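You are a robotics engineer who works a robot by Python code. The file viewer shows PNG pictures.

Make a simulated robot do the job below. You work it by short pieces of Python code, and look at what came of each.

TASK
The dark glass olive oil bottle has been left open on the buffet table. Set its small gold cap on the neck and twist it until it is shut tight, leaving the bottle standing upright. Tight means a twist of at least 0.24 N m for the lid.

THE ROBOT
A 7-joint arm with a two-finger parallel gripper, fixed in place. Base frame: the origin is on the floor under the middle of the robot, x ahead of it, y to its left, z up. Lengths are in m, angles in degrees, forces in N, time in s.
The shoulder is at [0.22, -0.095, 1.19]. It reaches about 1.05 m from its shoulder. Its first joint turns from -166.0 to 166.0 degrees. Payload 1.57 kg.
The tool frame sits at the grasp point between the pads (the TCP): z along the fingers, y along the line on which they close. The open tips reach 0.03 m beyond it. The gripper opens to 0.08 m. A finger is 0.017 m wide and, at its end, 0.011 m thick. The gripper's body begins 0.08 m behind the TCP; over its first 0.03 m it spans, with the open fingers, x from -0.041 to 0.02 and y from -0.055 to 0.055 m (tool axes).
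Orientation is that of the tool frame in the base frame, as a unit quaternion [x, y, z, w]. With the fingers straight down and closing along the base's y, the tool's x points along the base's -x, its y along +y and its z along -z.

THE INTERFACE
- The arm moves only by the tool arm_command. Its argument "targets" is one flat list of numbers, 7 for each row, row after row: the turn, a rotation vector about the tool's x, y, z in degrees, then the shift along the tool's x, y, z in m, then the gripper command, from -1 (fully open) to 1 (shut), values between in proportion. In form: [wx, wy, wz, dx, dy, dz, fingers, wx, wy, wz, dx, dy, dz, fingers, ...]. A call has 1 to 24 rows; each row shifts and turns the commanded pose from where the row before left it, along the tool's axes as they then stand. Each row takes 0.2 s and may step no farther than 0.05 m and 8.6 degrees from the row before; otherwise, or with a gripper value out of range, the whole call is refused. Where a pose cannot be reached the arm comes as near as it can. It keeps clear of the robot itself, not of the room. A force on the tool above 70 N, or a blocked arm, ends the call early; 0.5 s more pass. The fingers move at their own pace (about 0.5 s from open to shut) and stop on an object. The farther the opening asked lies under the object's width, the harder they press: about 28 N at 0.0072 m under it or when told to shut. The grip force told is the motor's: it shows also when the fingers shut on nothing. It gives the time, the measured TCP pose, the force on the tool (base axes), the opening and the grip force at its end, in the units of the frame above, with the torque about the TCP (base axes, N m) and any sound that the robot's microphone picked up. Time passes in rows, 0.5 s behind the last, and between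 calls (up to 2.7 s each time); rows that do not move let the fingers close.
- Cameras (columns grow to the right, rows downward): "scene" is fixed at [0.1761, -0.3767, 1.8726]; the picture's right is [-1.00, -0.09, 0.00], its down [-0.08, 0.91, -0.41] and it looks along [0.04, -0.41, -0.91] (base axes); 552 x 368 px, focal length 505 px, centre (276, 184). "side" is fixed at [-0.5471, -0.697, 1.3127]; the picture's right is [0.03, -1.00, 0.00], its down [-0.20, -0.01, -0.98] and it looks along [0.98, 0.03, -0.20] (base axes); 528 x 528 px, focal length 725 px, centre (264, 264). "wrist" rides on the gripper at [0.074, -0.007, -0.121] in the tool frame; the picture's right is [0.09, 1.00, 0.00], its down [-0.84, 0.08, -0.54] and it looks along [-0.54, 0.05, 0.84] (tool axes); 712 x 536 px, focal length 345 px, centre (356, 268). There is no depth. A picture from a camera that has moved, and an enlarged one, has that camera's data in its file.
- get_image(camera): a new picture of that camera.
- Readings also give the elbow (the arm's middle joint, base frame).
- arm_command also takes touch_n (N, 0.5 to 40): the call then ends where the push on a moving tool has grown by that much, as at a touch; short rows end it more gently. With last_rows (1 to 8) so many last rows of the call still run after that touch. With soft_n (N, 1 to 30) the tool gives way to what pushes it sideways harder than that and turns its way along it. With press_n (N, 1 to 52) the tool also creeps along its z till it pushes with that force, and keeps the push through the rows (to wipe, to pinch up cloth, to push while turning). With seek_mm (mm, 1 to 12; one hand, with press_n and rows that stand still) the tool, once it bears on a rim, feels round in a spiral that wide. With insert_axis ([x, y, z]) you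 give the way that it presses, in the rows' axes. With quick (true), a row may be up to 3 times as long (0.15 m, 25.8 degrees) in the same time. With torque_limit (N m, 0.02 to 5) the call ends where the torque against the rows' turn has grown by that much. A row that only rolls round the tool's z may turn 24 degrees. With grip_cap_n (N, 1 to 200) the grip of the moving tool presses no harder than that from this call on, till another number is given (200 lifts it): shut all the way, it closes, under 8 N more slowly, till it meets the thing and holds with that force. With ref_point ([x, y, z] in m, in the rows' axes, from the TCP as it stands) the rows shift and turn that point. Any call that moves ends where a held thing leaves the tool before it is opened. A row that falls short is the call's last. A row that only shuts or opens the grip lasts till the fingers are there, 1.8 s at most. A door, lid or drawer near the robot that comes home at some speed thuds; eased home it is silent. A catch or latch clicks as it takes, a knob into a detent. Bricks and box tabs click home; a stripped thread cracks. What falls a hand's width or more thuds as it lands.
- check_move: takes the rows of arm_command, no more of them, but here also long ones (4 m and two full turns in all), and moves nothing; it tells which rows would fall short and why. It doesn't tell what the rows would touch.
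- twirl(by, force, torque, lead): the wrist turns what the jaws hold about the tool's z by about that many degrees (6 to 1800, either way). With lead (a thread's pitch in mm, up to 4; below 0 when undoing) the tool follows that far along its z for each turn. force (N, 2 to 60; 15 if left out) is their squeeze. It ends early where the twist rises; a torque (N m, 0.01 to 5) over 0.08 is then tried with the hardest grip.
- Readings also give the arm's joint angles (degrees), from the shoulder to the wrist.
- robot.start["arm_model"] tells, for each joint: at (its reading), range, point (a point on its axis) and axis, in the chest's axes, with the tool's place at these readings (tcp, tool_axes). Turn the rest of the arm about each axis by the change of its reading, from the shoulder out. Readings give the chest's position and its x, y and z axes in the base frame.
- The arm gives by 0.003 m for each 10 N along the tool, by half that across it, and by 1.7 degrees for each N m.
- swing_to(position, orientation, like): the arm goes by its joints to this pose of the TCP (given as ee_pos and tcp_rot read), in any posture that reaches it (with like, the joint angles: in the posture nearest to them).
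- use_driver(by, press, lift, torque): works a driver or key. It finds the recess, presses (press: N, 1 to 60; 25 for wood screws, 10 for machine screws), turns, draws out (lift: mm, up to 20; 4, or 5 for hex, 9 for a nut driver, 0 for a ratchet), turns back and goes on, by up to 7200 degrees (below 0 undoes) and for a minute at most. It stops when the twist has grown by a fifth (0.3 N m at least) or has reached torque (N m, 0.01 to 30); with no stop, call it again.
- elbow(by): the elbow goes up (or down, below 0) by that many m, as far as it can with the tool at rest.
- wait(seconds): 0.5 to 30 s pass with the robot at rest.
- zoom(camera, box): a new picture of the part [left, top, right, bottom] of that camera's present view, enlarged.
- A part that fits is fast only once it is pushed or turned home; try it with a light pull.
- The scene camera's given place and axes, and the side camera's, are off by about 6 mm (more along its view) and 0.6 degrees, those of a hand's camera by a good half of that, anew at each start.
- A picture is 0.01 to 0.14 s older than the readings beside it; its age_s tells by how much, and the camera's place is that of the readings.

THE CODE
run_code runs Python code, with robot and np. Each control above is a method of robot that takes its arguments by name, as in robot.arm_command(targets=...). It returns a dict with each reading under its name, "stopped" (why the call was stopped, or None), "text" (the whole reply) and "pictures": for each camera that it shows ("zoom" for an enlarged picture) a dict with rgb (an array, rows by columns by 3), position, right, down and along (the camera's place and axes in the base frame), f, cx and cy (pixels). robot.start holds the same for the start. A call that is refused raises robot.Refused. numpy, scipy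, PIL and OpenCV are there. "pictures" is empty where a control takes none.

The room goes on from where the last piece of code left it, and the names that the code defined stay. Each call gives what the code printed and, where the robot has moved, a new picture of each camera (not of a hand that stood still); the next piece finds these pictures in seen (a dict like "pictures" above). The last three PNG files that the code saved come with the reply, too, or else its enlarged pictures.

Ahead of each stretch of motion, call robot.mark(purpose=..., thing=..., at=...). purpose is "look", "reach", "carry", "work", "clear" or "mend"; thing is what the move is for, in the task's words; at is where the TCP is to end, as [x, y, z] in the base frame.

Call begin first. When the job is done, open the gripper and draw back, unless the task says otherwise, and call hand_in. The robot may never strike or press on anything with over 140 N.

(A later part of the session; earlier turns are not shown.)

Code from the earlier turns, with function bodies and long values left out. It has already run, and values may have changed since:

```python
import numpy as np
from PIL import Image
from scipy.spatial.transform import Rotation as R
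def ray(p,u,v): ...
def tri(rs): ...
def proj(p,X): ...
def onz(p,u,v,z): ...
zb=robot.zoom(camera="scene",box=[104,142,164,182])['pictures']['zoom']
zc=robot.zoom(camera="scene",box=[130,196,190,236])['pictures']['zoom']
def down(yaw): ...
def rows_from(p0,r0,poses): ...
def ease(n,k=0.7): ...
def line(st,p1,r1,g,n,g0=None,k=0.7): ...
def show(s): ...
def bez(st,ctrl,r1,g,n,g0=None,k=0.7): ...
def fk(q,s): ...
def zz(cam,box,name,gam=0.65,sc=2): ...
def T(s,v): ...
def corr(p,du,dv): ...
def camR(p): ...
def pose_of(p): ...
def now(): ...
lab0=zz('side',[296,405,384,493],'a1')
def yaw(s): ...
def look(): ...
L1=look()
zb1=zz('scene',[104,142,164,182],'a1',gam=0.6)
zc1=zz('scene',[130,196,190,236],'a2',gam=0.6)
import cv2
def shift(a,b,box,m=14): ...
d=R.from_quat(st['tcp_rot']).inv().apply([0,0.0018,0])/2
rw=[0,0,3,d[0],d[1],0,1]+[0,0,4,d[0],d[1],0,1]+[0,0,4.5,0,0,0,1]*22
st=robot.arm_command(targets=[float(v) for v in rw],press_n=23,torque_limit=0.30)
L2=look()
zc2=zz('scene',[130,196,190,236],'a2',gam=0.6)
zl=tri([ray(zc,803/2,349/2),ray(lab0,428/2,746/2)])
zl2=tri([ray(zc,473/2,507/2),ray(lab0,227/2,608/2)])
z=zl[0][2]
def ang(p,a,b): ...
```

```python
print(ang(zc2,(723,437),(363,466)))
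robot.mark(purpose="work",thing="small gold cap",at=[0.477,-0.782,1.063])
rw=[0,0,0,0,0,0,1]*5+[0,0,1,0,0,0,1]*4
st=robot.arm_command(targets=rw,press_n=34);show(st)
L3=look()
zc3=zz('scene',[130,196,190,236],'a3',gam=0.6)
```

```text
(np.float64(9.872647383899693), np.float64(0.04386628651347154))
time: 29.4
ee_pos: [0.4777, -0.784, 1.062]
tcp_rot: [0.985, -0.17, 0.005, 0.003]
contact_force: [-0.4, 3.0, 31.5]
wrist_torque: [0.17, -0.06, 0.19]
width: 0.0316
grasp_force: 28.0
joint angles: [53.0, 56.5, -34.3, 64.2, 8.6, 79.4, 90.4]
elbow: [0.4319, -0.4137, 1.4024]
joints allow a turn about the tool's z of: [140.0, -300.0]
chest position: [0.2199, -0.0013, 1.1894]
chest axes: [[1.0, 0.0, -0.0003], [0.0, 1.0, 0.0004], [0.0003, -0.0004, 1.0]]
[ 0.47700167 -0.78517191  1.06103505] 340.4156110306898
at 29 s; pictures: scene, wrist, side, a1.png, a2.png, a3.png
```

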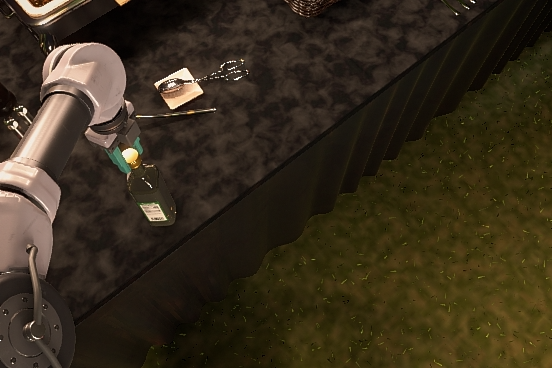

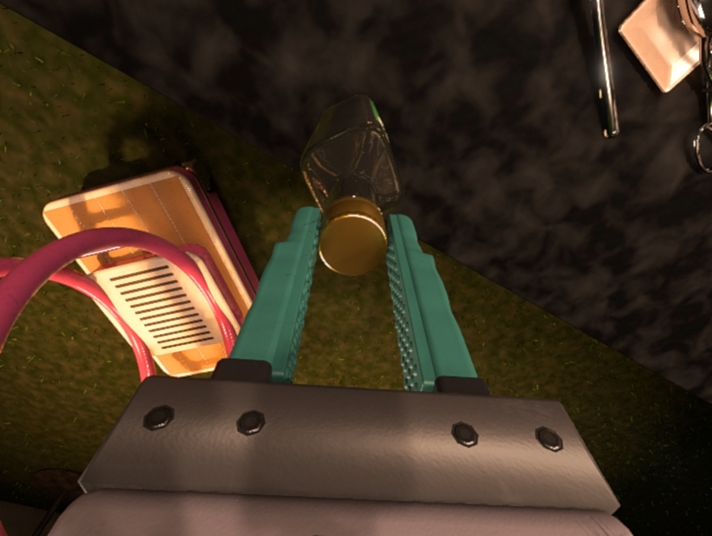

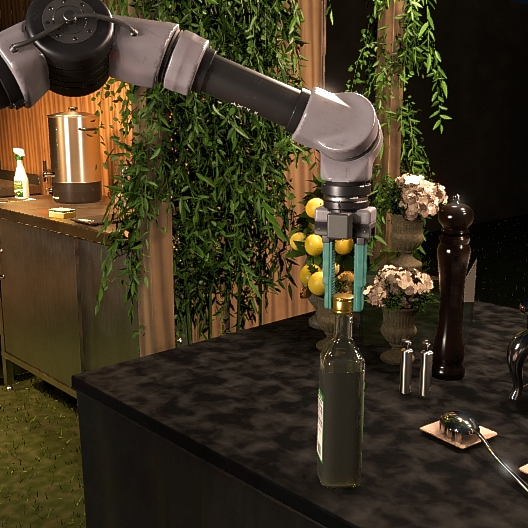

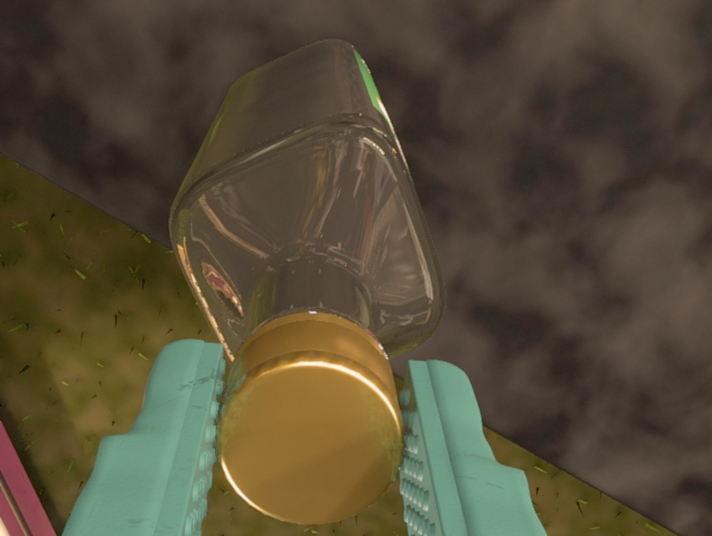

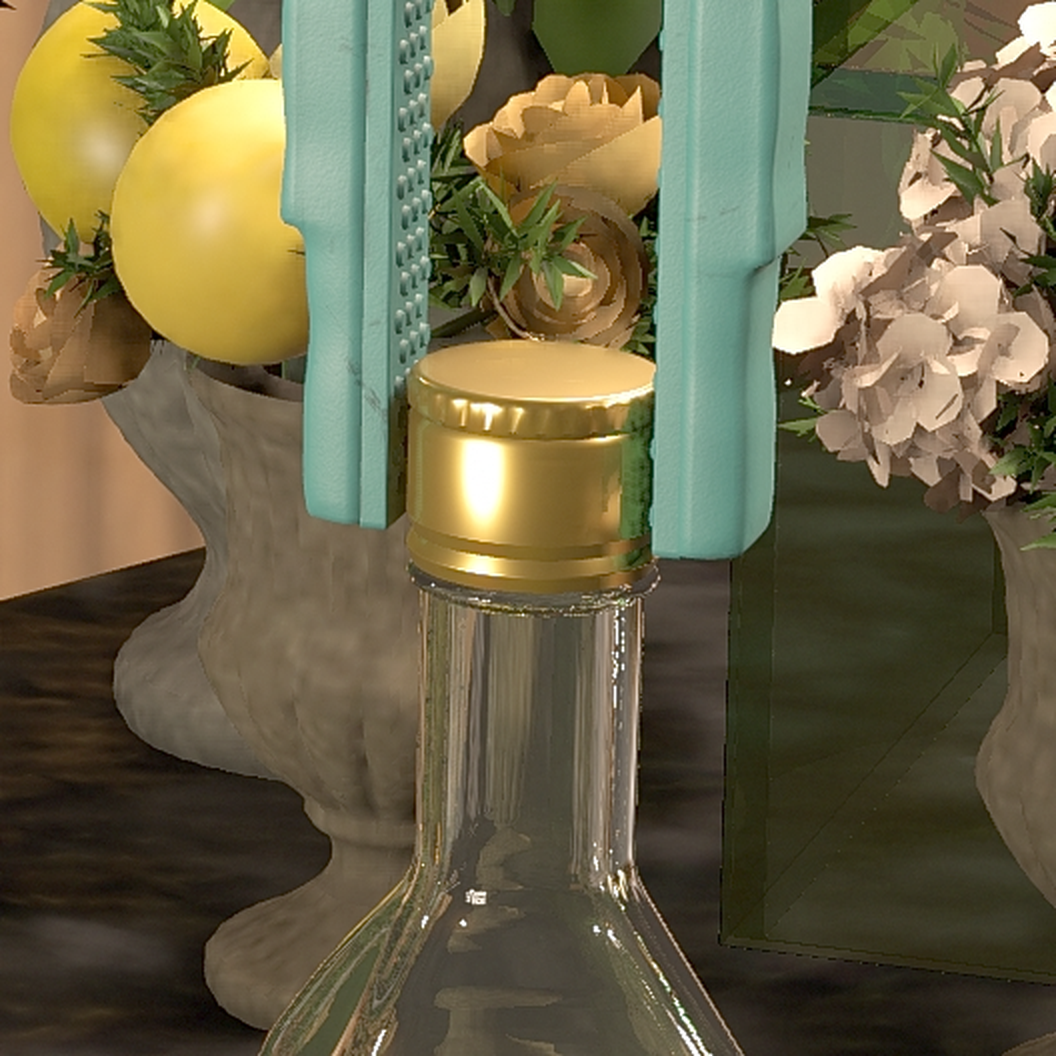

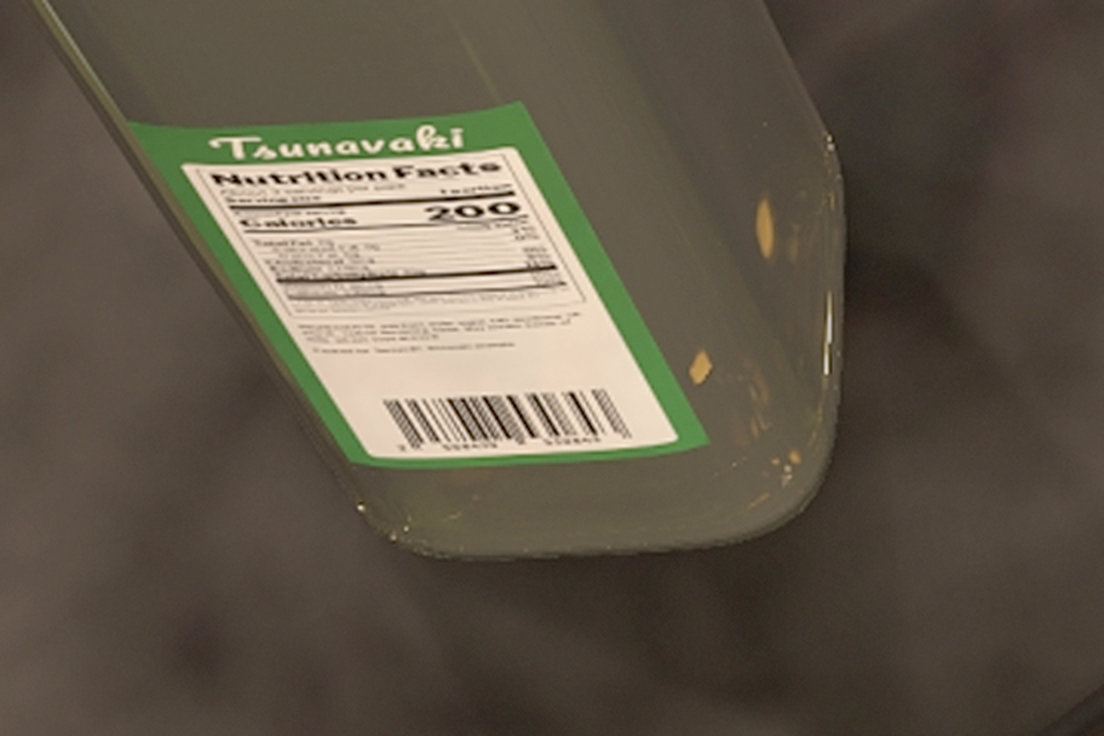

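```python
print(ang(zc3,(709,444),(351,461)))
robot.mark(purpose="mend",thing="olive oil bottle",at=[0.477,-0.783,1.062])
w=R.from_quat(st['tcp_rot']).inv().apply([0.4,0,0])/3
rw=[w[0],w[1],0,0,0,0,1]*3+[0,0,0,0,0,0,1]
for a in (3,5,6,6,4,2): rw+=[0,0,-a,0,0,0,1]
st=robot.arm_command(targets=[float(v) for v in rw],press_n=1);show(st)
L4=look()
zc4=zz('scene',[130,196,190,236],'a1',gam=0.6)
print('scene barcode',shift(zc,zc4,(240,150,390,250),m=19),'title',shift(zc,zc4,(160,20,310,110),m=19))
print('side barcode',shift(lab0,L4[2],(115,220,215,370),m=19),'top',shift(lab0,L4[2],(120,20,220,100),m=19))
```

```text
(np.float64(7.8422598657778515), np.float64(0.04366014866031848))
time: 31.6
ee_pos: [0.4778, -0.7817, 1.0615]
tcp_rot: [0.999, 0.05, 0.003, 0.003]
contact_force: [0.8, -2.0, -1.3]
wrist_torque: [-0.31, -0.15, -0.02]
width: 0.0316
grasp_force: 27.5
joint angles: [55.5, 54.8, -28.3, 64.7, 3.6, 77.6, 68.7]
elbow: [0.4172, -0.4145, 1.4117]
joints allow a turn about the tool's z of: [170.0, -270.0]
chest position: [0.2207, -0.0027, 1.1894]
chest axes: [[1.0, 0.0, -0.0009], [0.0, 1.0, 0.0021], [0.0009, -0.0021, 1.0]]
[ 0.4765474  -0.78468413  1.06012433] 5.648630487873522
scene barcode (array([-4.5 , -4.25]), 1.0) title (array([-4.5 , -3.75]), 0.99)
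side barcode (array([ 4.  , -2.25]), 0.99) top (array([ 3.25, -1.75]), 0.97)
at 32 s; pictures: scene, wrist, side, a2.png, a3.png, a1.png
```

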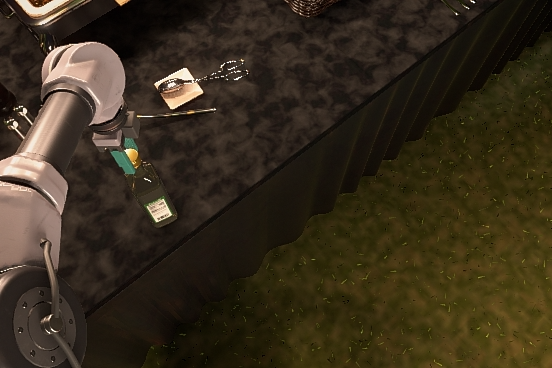

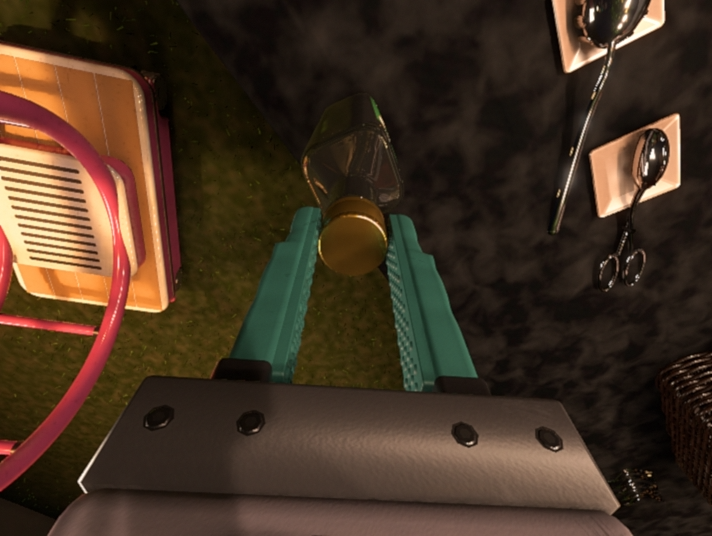

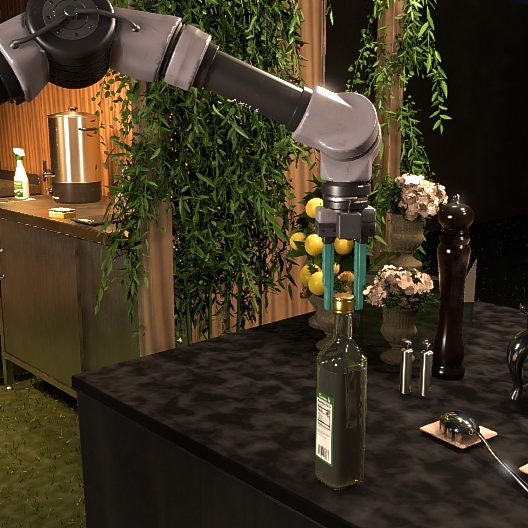

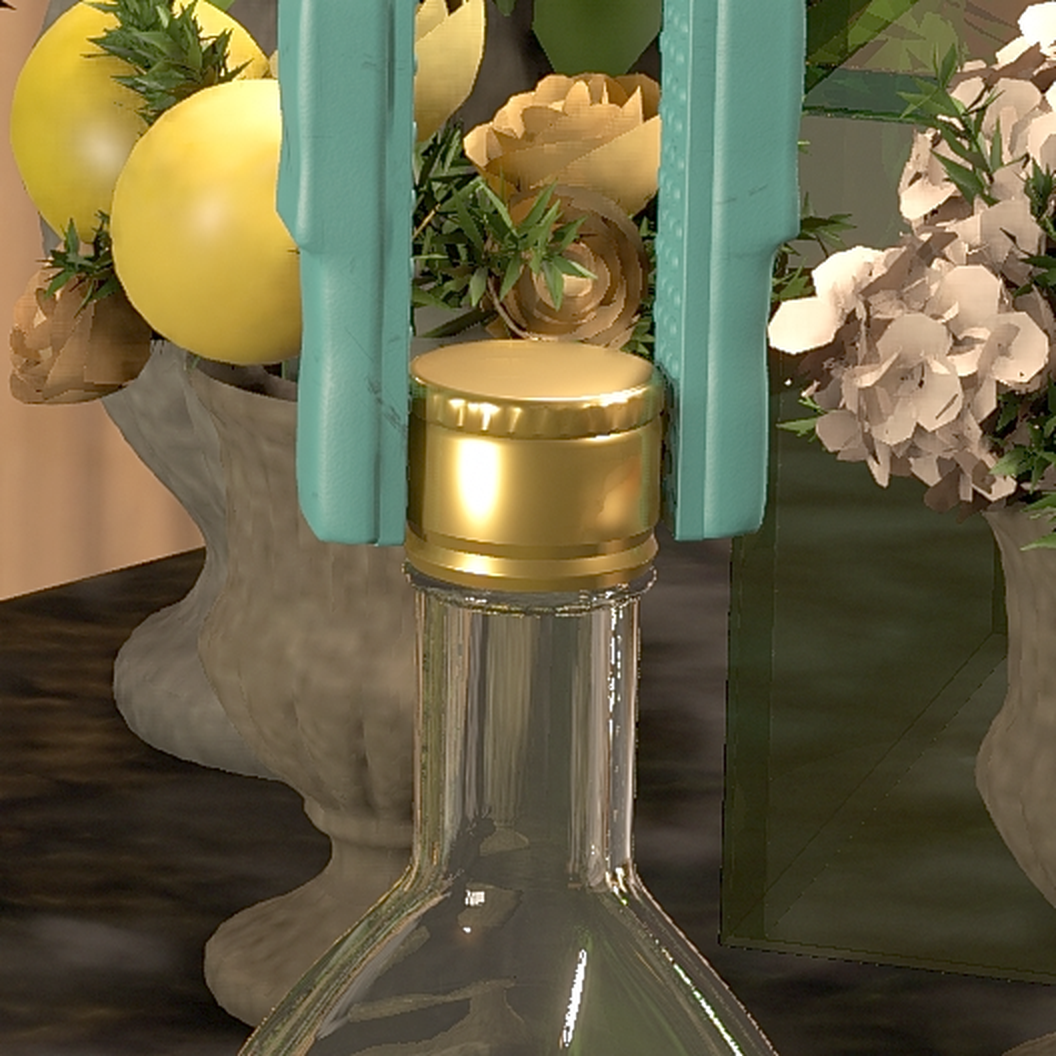

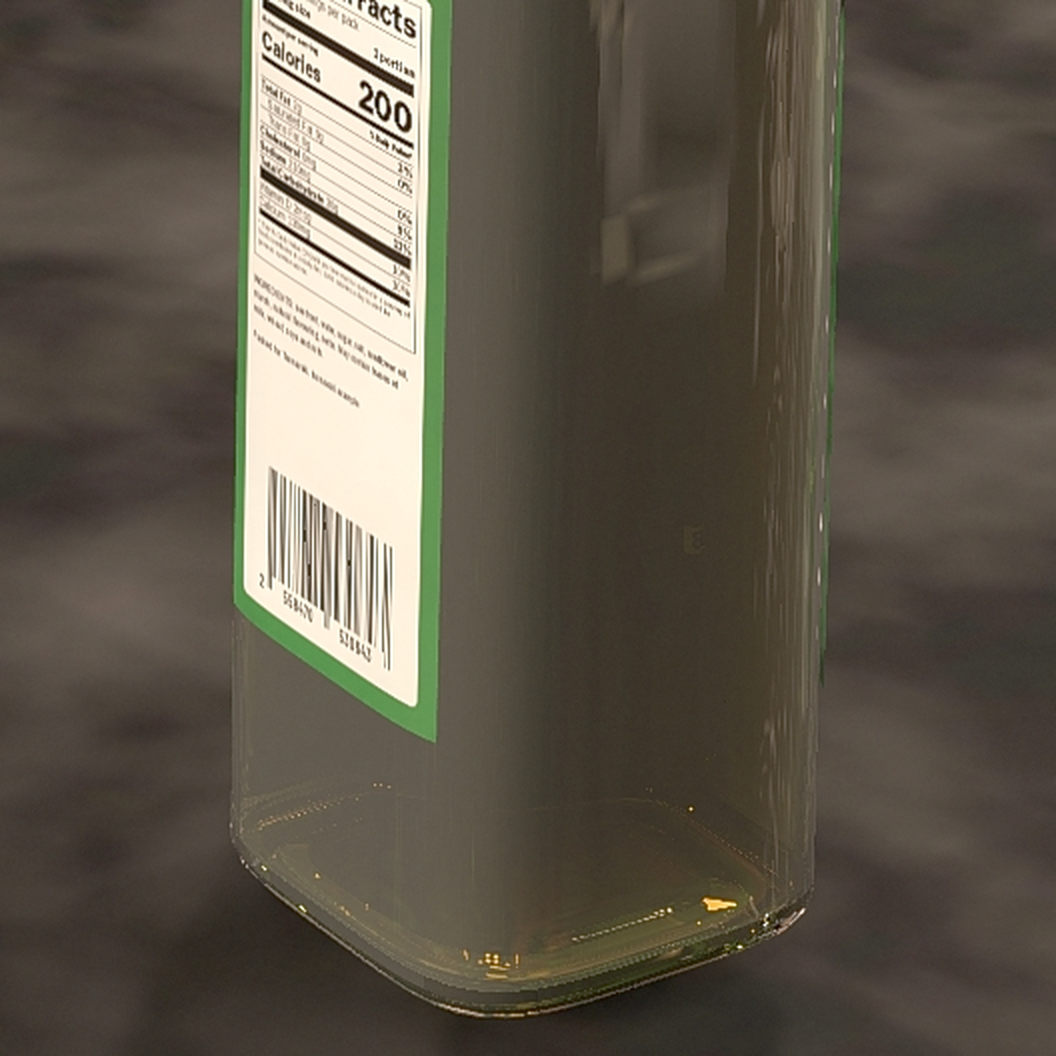

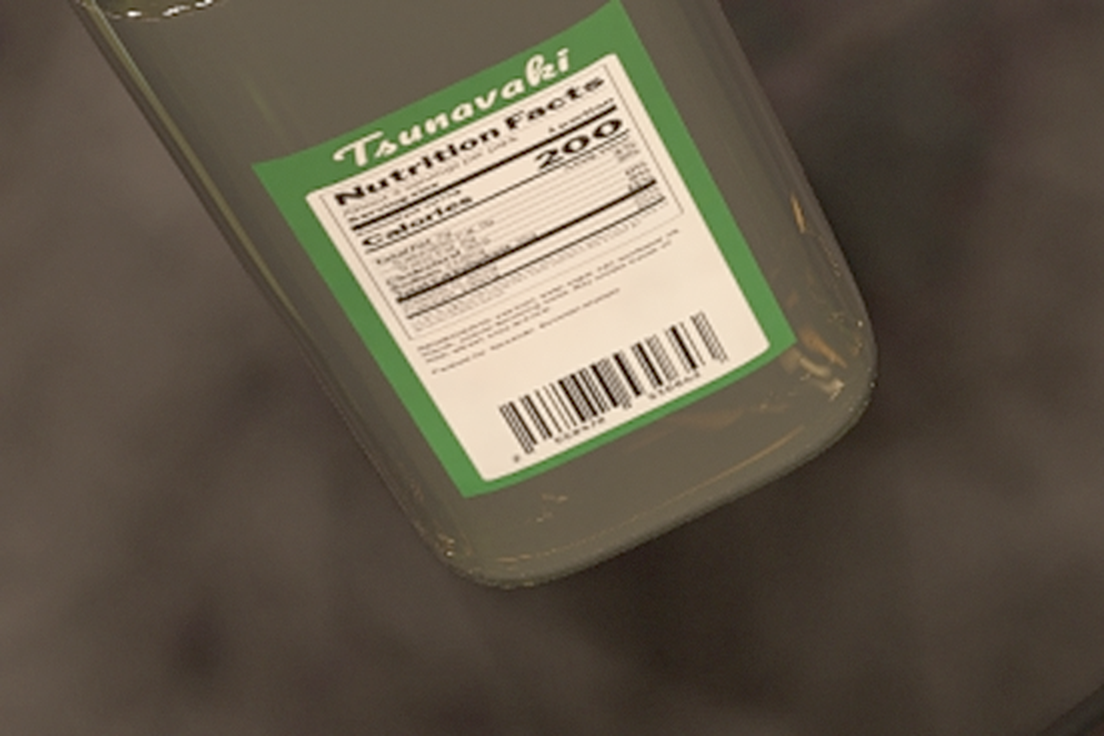

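```python
robot.mark(purpose="work",thing="small gold cap",at=[0.477,-0.783,1.061])
rw=[0,0,0,0,0,0,1]*5+[0,0,3.5,0,0,0,1]*6
st=robot.arm_command(targets=rw,press_n=35,torque_limit=0.34);show(st)
L5=look()
zc5=zz('scene',[130,196,190,236],'a1',gam=0.6)
```

```text
time: 35.0
ee_pos: [0.4786, -0.7847, 1.0501]
tcp_rot: [0.993, -0.12, 0.003, 0.001]
contact_force: [-0.6, 0.6, 3.4]
wrist_torque: [-0.02, 0.03, 0.01]
width: 0.0314
grasp_force: 27.8
joint angles: [53.4, 57.0, -33.3, 64.5, 8.3, 78.3, 85.5]
elbow: [0.4303, -0.4161, 1.3996]
joints allow a turn about the tool's z of: [150.0, -290.0]
chest position: [0.2206, -0.0024, 1.1895]
chest axes: [[1.0, 0.0, -0.0008], [0.0, 1.0, 0.0019], [0.0008, -0.0019, 1.0]]
stopped in row 11: the torque grew by the amount asked; the commanded pose is now the measured one
[ 0.47589508 -0.78546373  1.04851889] 346.0259471817475
at 35 s; pictures: scene, wrist, side, a2.png, a3.png, a1.png
```

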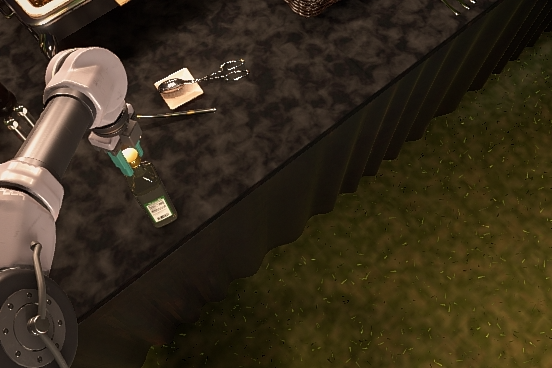

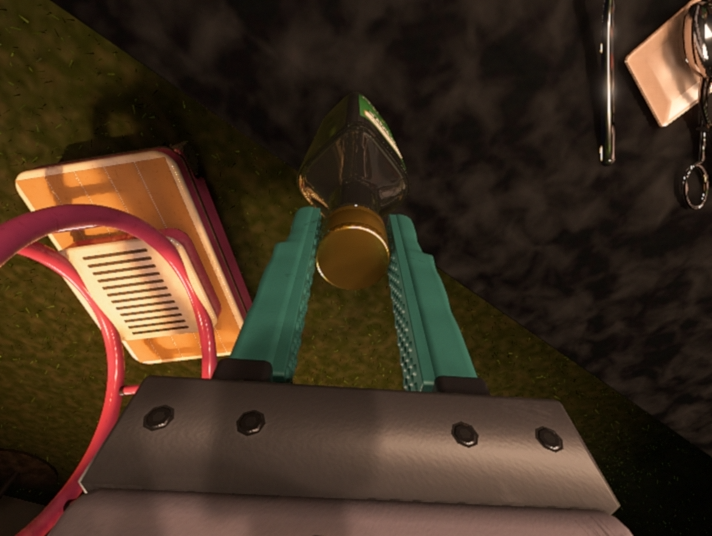

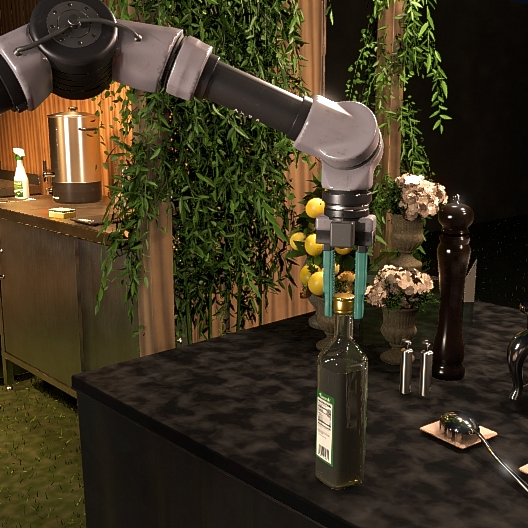

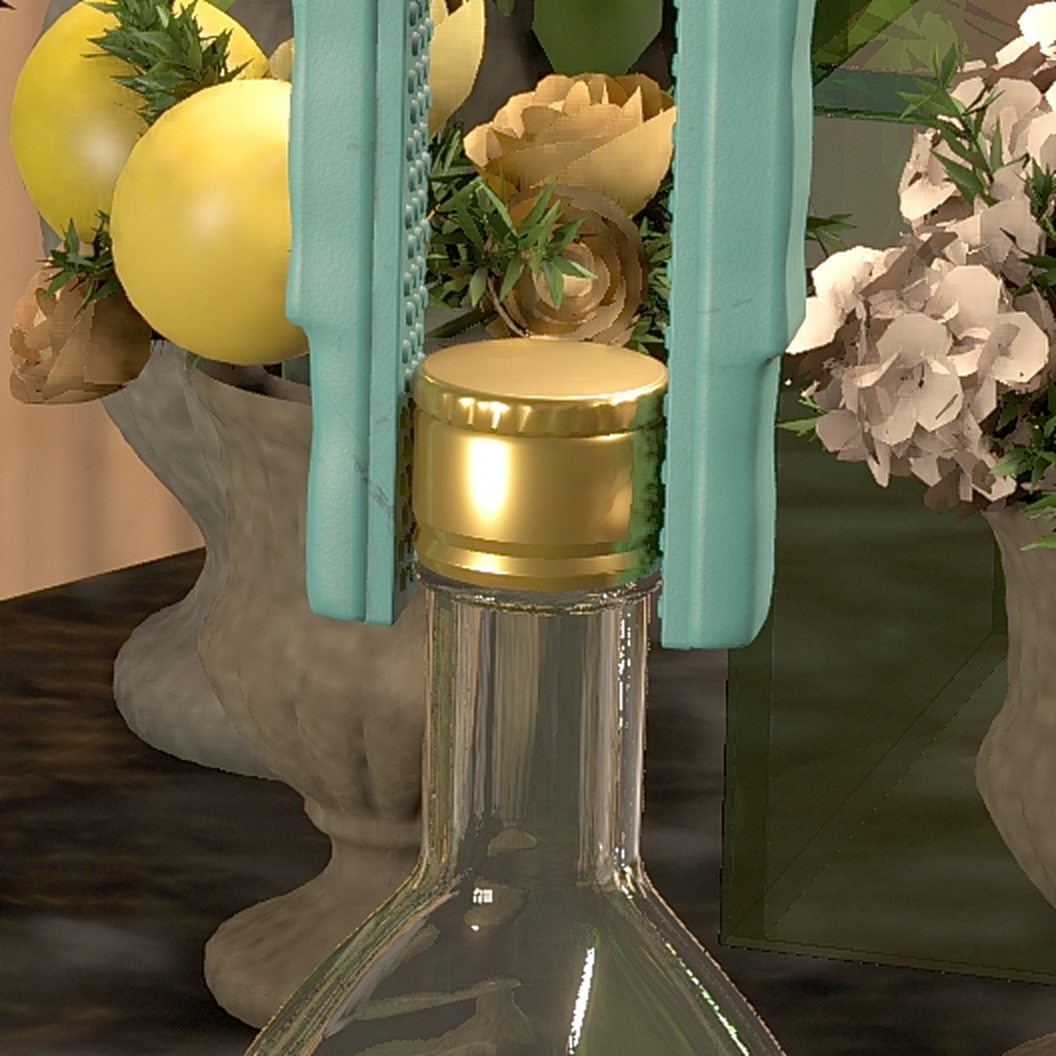

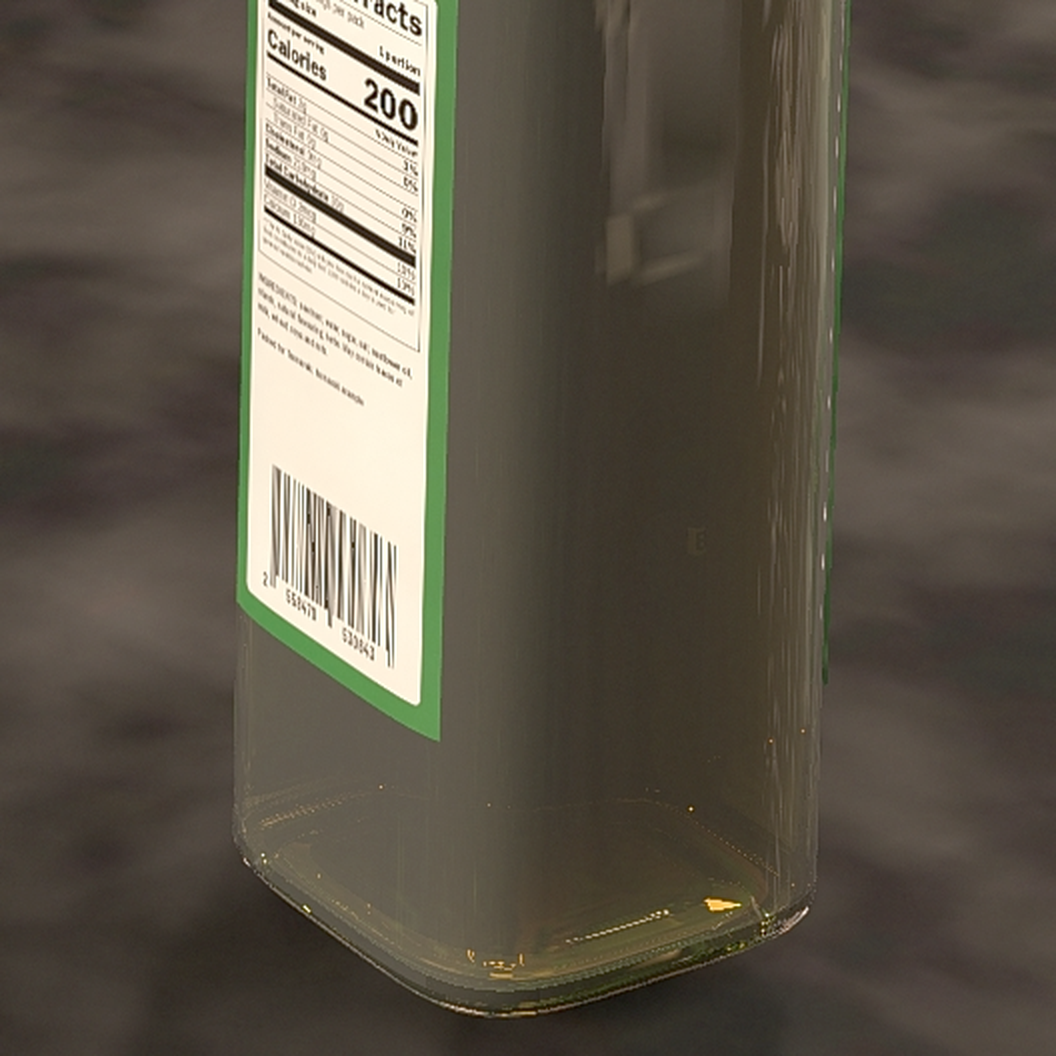

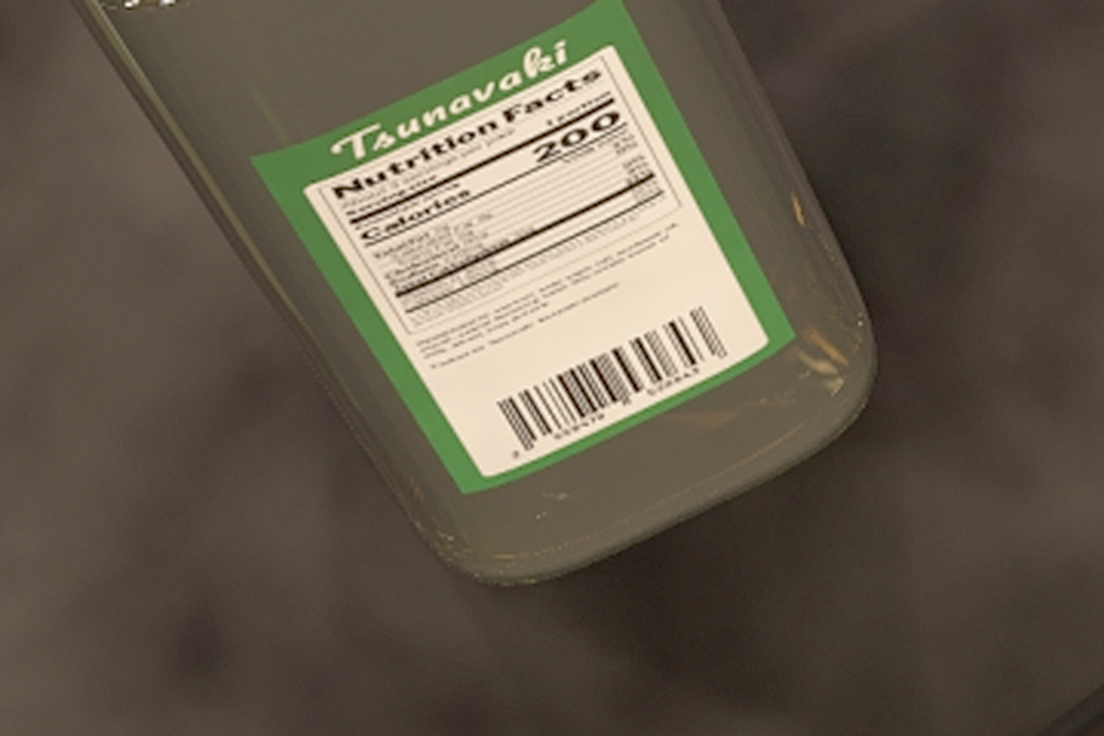

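```python
ims=[]
for L in (L2,L3,L4,L5):
    a=L[1]['rgb'][160:330,185:355]
    a=(255*(a/255.)**0.6).astype(np.uint8)
    ims.append(cv2.resize(a,None,fx=4,fy=4,interpolation=cv2.INTER_CUBIC))
Image.fromarray(np.vstack([np.hstack(ims[:2]),np.hstack(ims[2:])])).save('a1.png')
zz('wrist',[293,190,413,280],'a2')
zz('scene',[104,142,164,182],'a3')
for L in (L3,L4,L5):
    print('captop',shift(L2[1],L[1],(235,165,300,195)),'band',shift(L2[1],L[1],(225,270,305,294)),'shoulder',shift(L2[1],L[1],(170,400,350,500)))
```

```text
captop (array([ 0. , -0.5]), 0.97) band (array([ 2.25, -0.5 ]), 0.98) shoulder (array([ 1.5, -0.5]), 0.84)
captop (array([-0.5 , -0.75]), 0.95) band (array([-0.5, -1. ]), 0.99) shoulder (array([ 0.75, -2.  ]), 0.54)
captop (array([ 3.25, -1.75]), 0.93) band (array([ 5. , -1.5]), 0.98) shoulder (array([ 5. , -2.5]), 0.55)
at 35 s; pictures: a1.png, a2.png, a3.png
```

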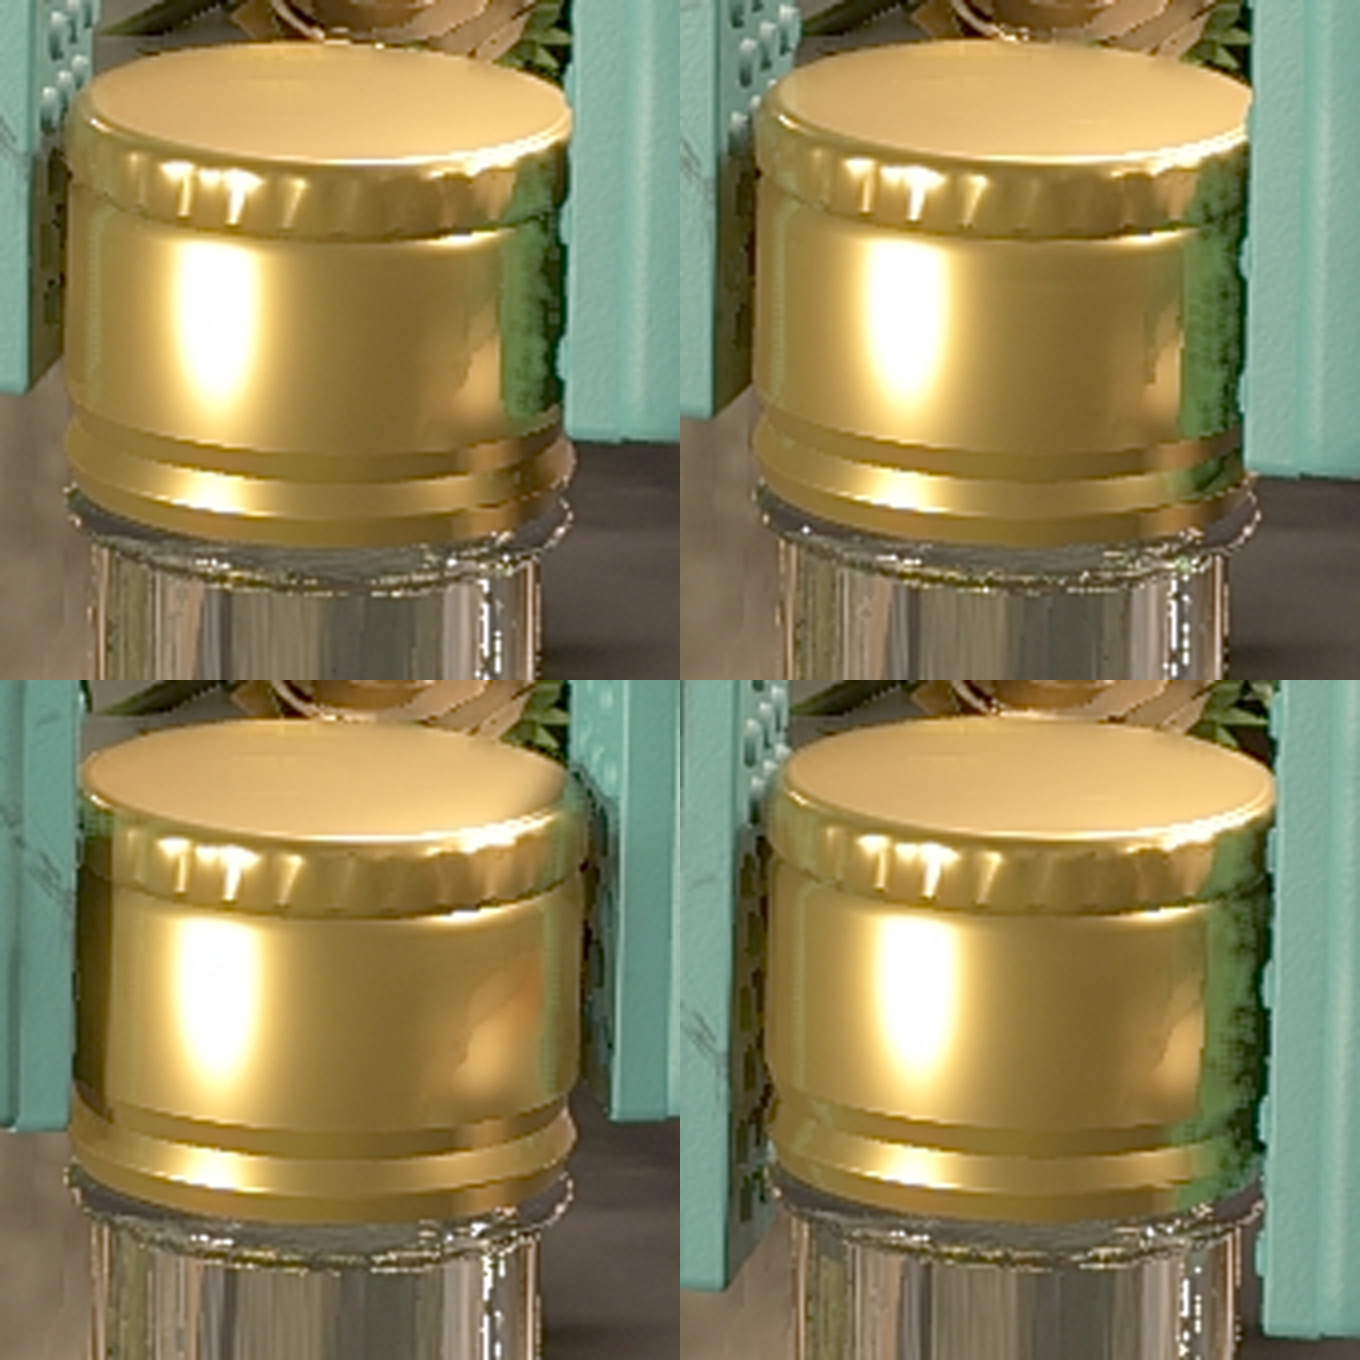

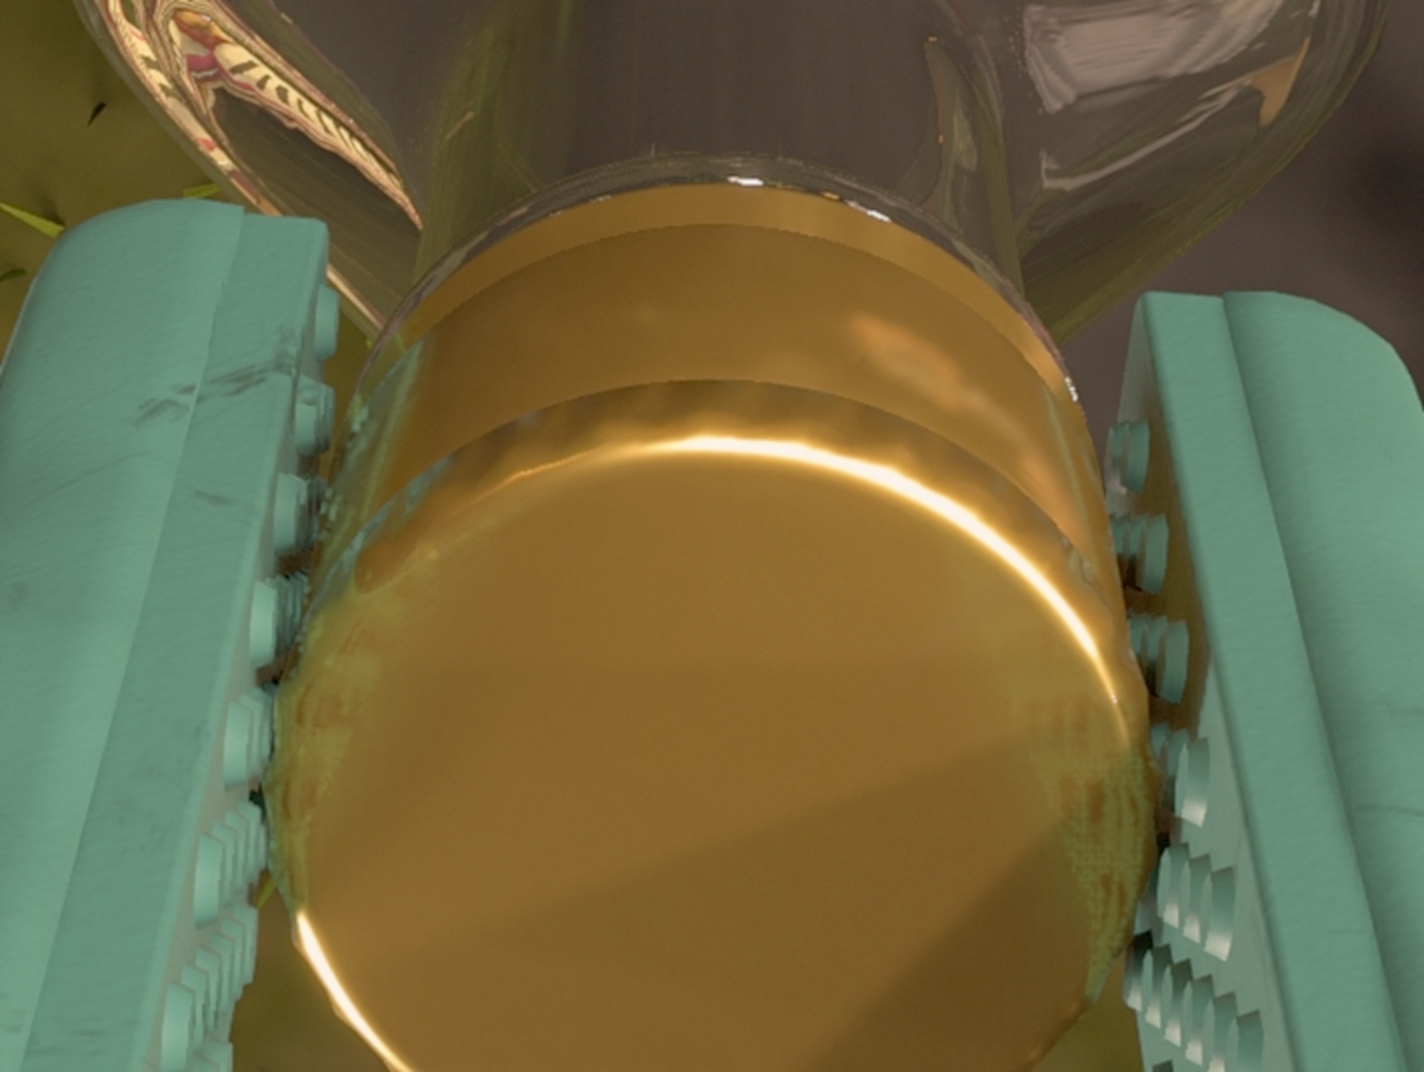

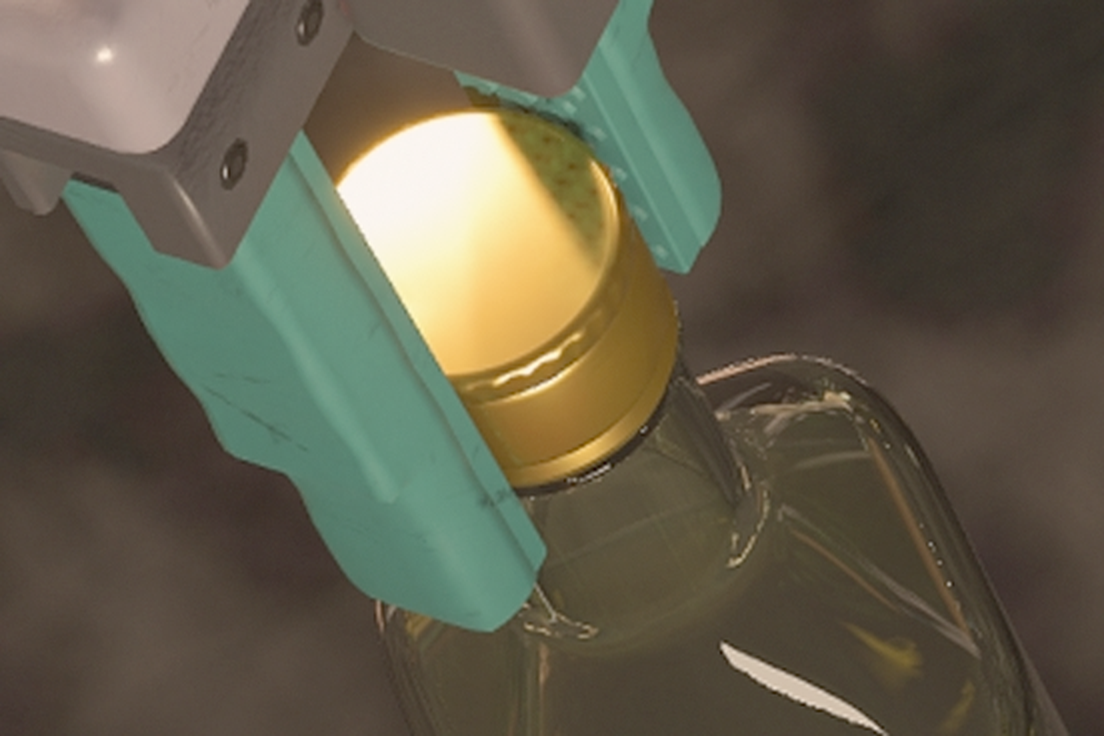

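```python
robot.mark(purpose="work",thing="small gold cap",at=[0.478,-0.784,1.05])
d=R.from_quat(st['tcp_rot']).inv().apply([-0.0003,0.0012,0])/2
rw=[0,0,0,d[0],d[1],0,1]*2+[0,0,0,0,0,0,1]*2+[0,0,3,0,0,0,1]*4
st=robot.arm_command(targets=[float(v) for v in rw],press_n=28);show(st)
L6=look()
zc6=zz('scene',[130,196,190,236],'a1',gam=0.6)
```

```text
time: 37.0
ee_pos: [0.4791, -0.7843, 1.0485]
tcp_rot: [0.976, -0.216, 0.006, 0.005]
contact_force: [0.5, -1.0, 27.5]
wrist_torque: [0.13, 0.05, 0.31]
width: 0.0314
grasp_force: 27.5
joint angles: [52.1, 57.7, -36.1, 64.9, 11.2, 78.2, 95.2]
elbow: [0.4376, -0.4135, 1.3966]
joints allow a turn about the tool's z of: [130.0, -300.0]
chest position: [0.2205, -0.0014, 1.1903]
chest axes: [[1.0, -0.0001, -0.0004], [0.0001, 1.0, 0.0009], [0.0004, -0.0009, 1.0]]
[ 0.47633115 -0.78512858  1.04818218] 334.8821943426813
at 37 s; pictures: scene, wrist, side, a2.png, a3.png, a1.png
```

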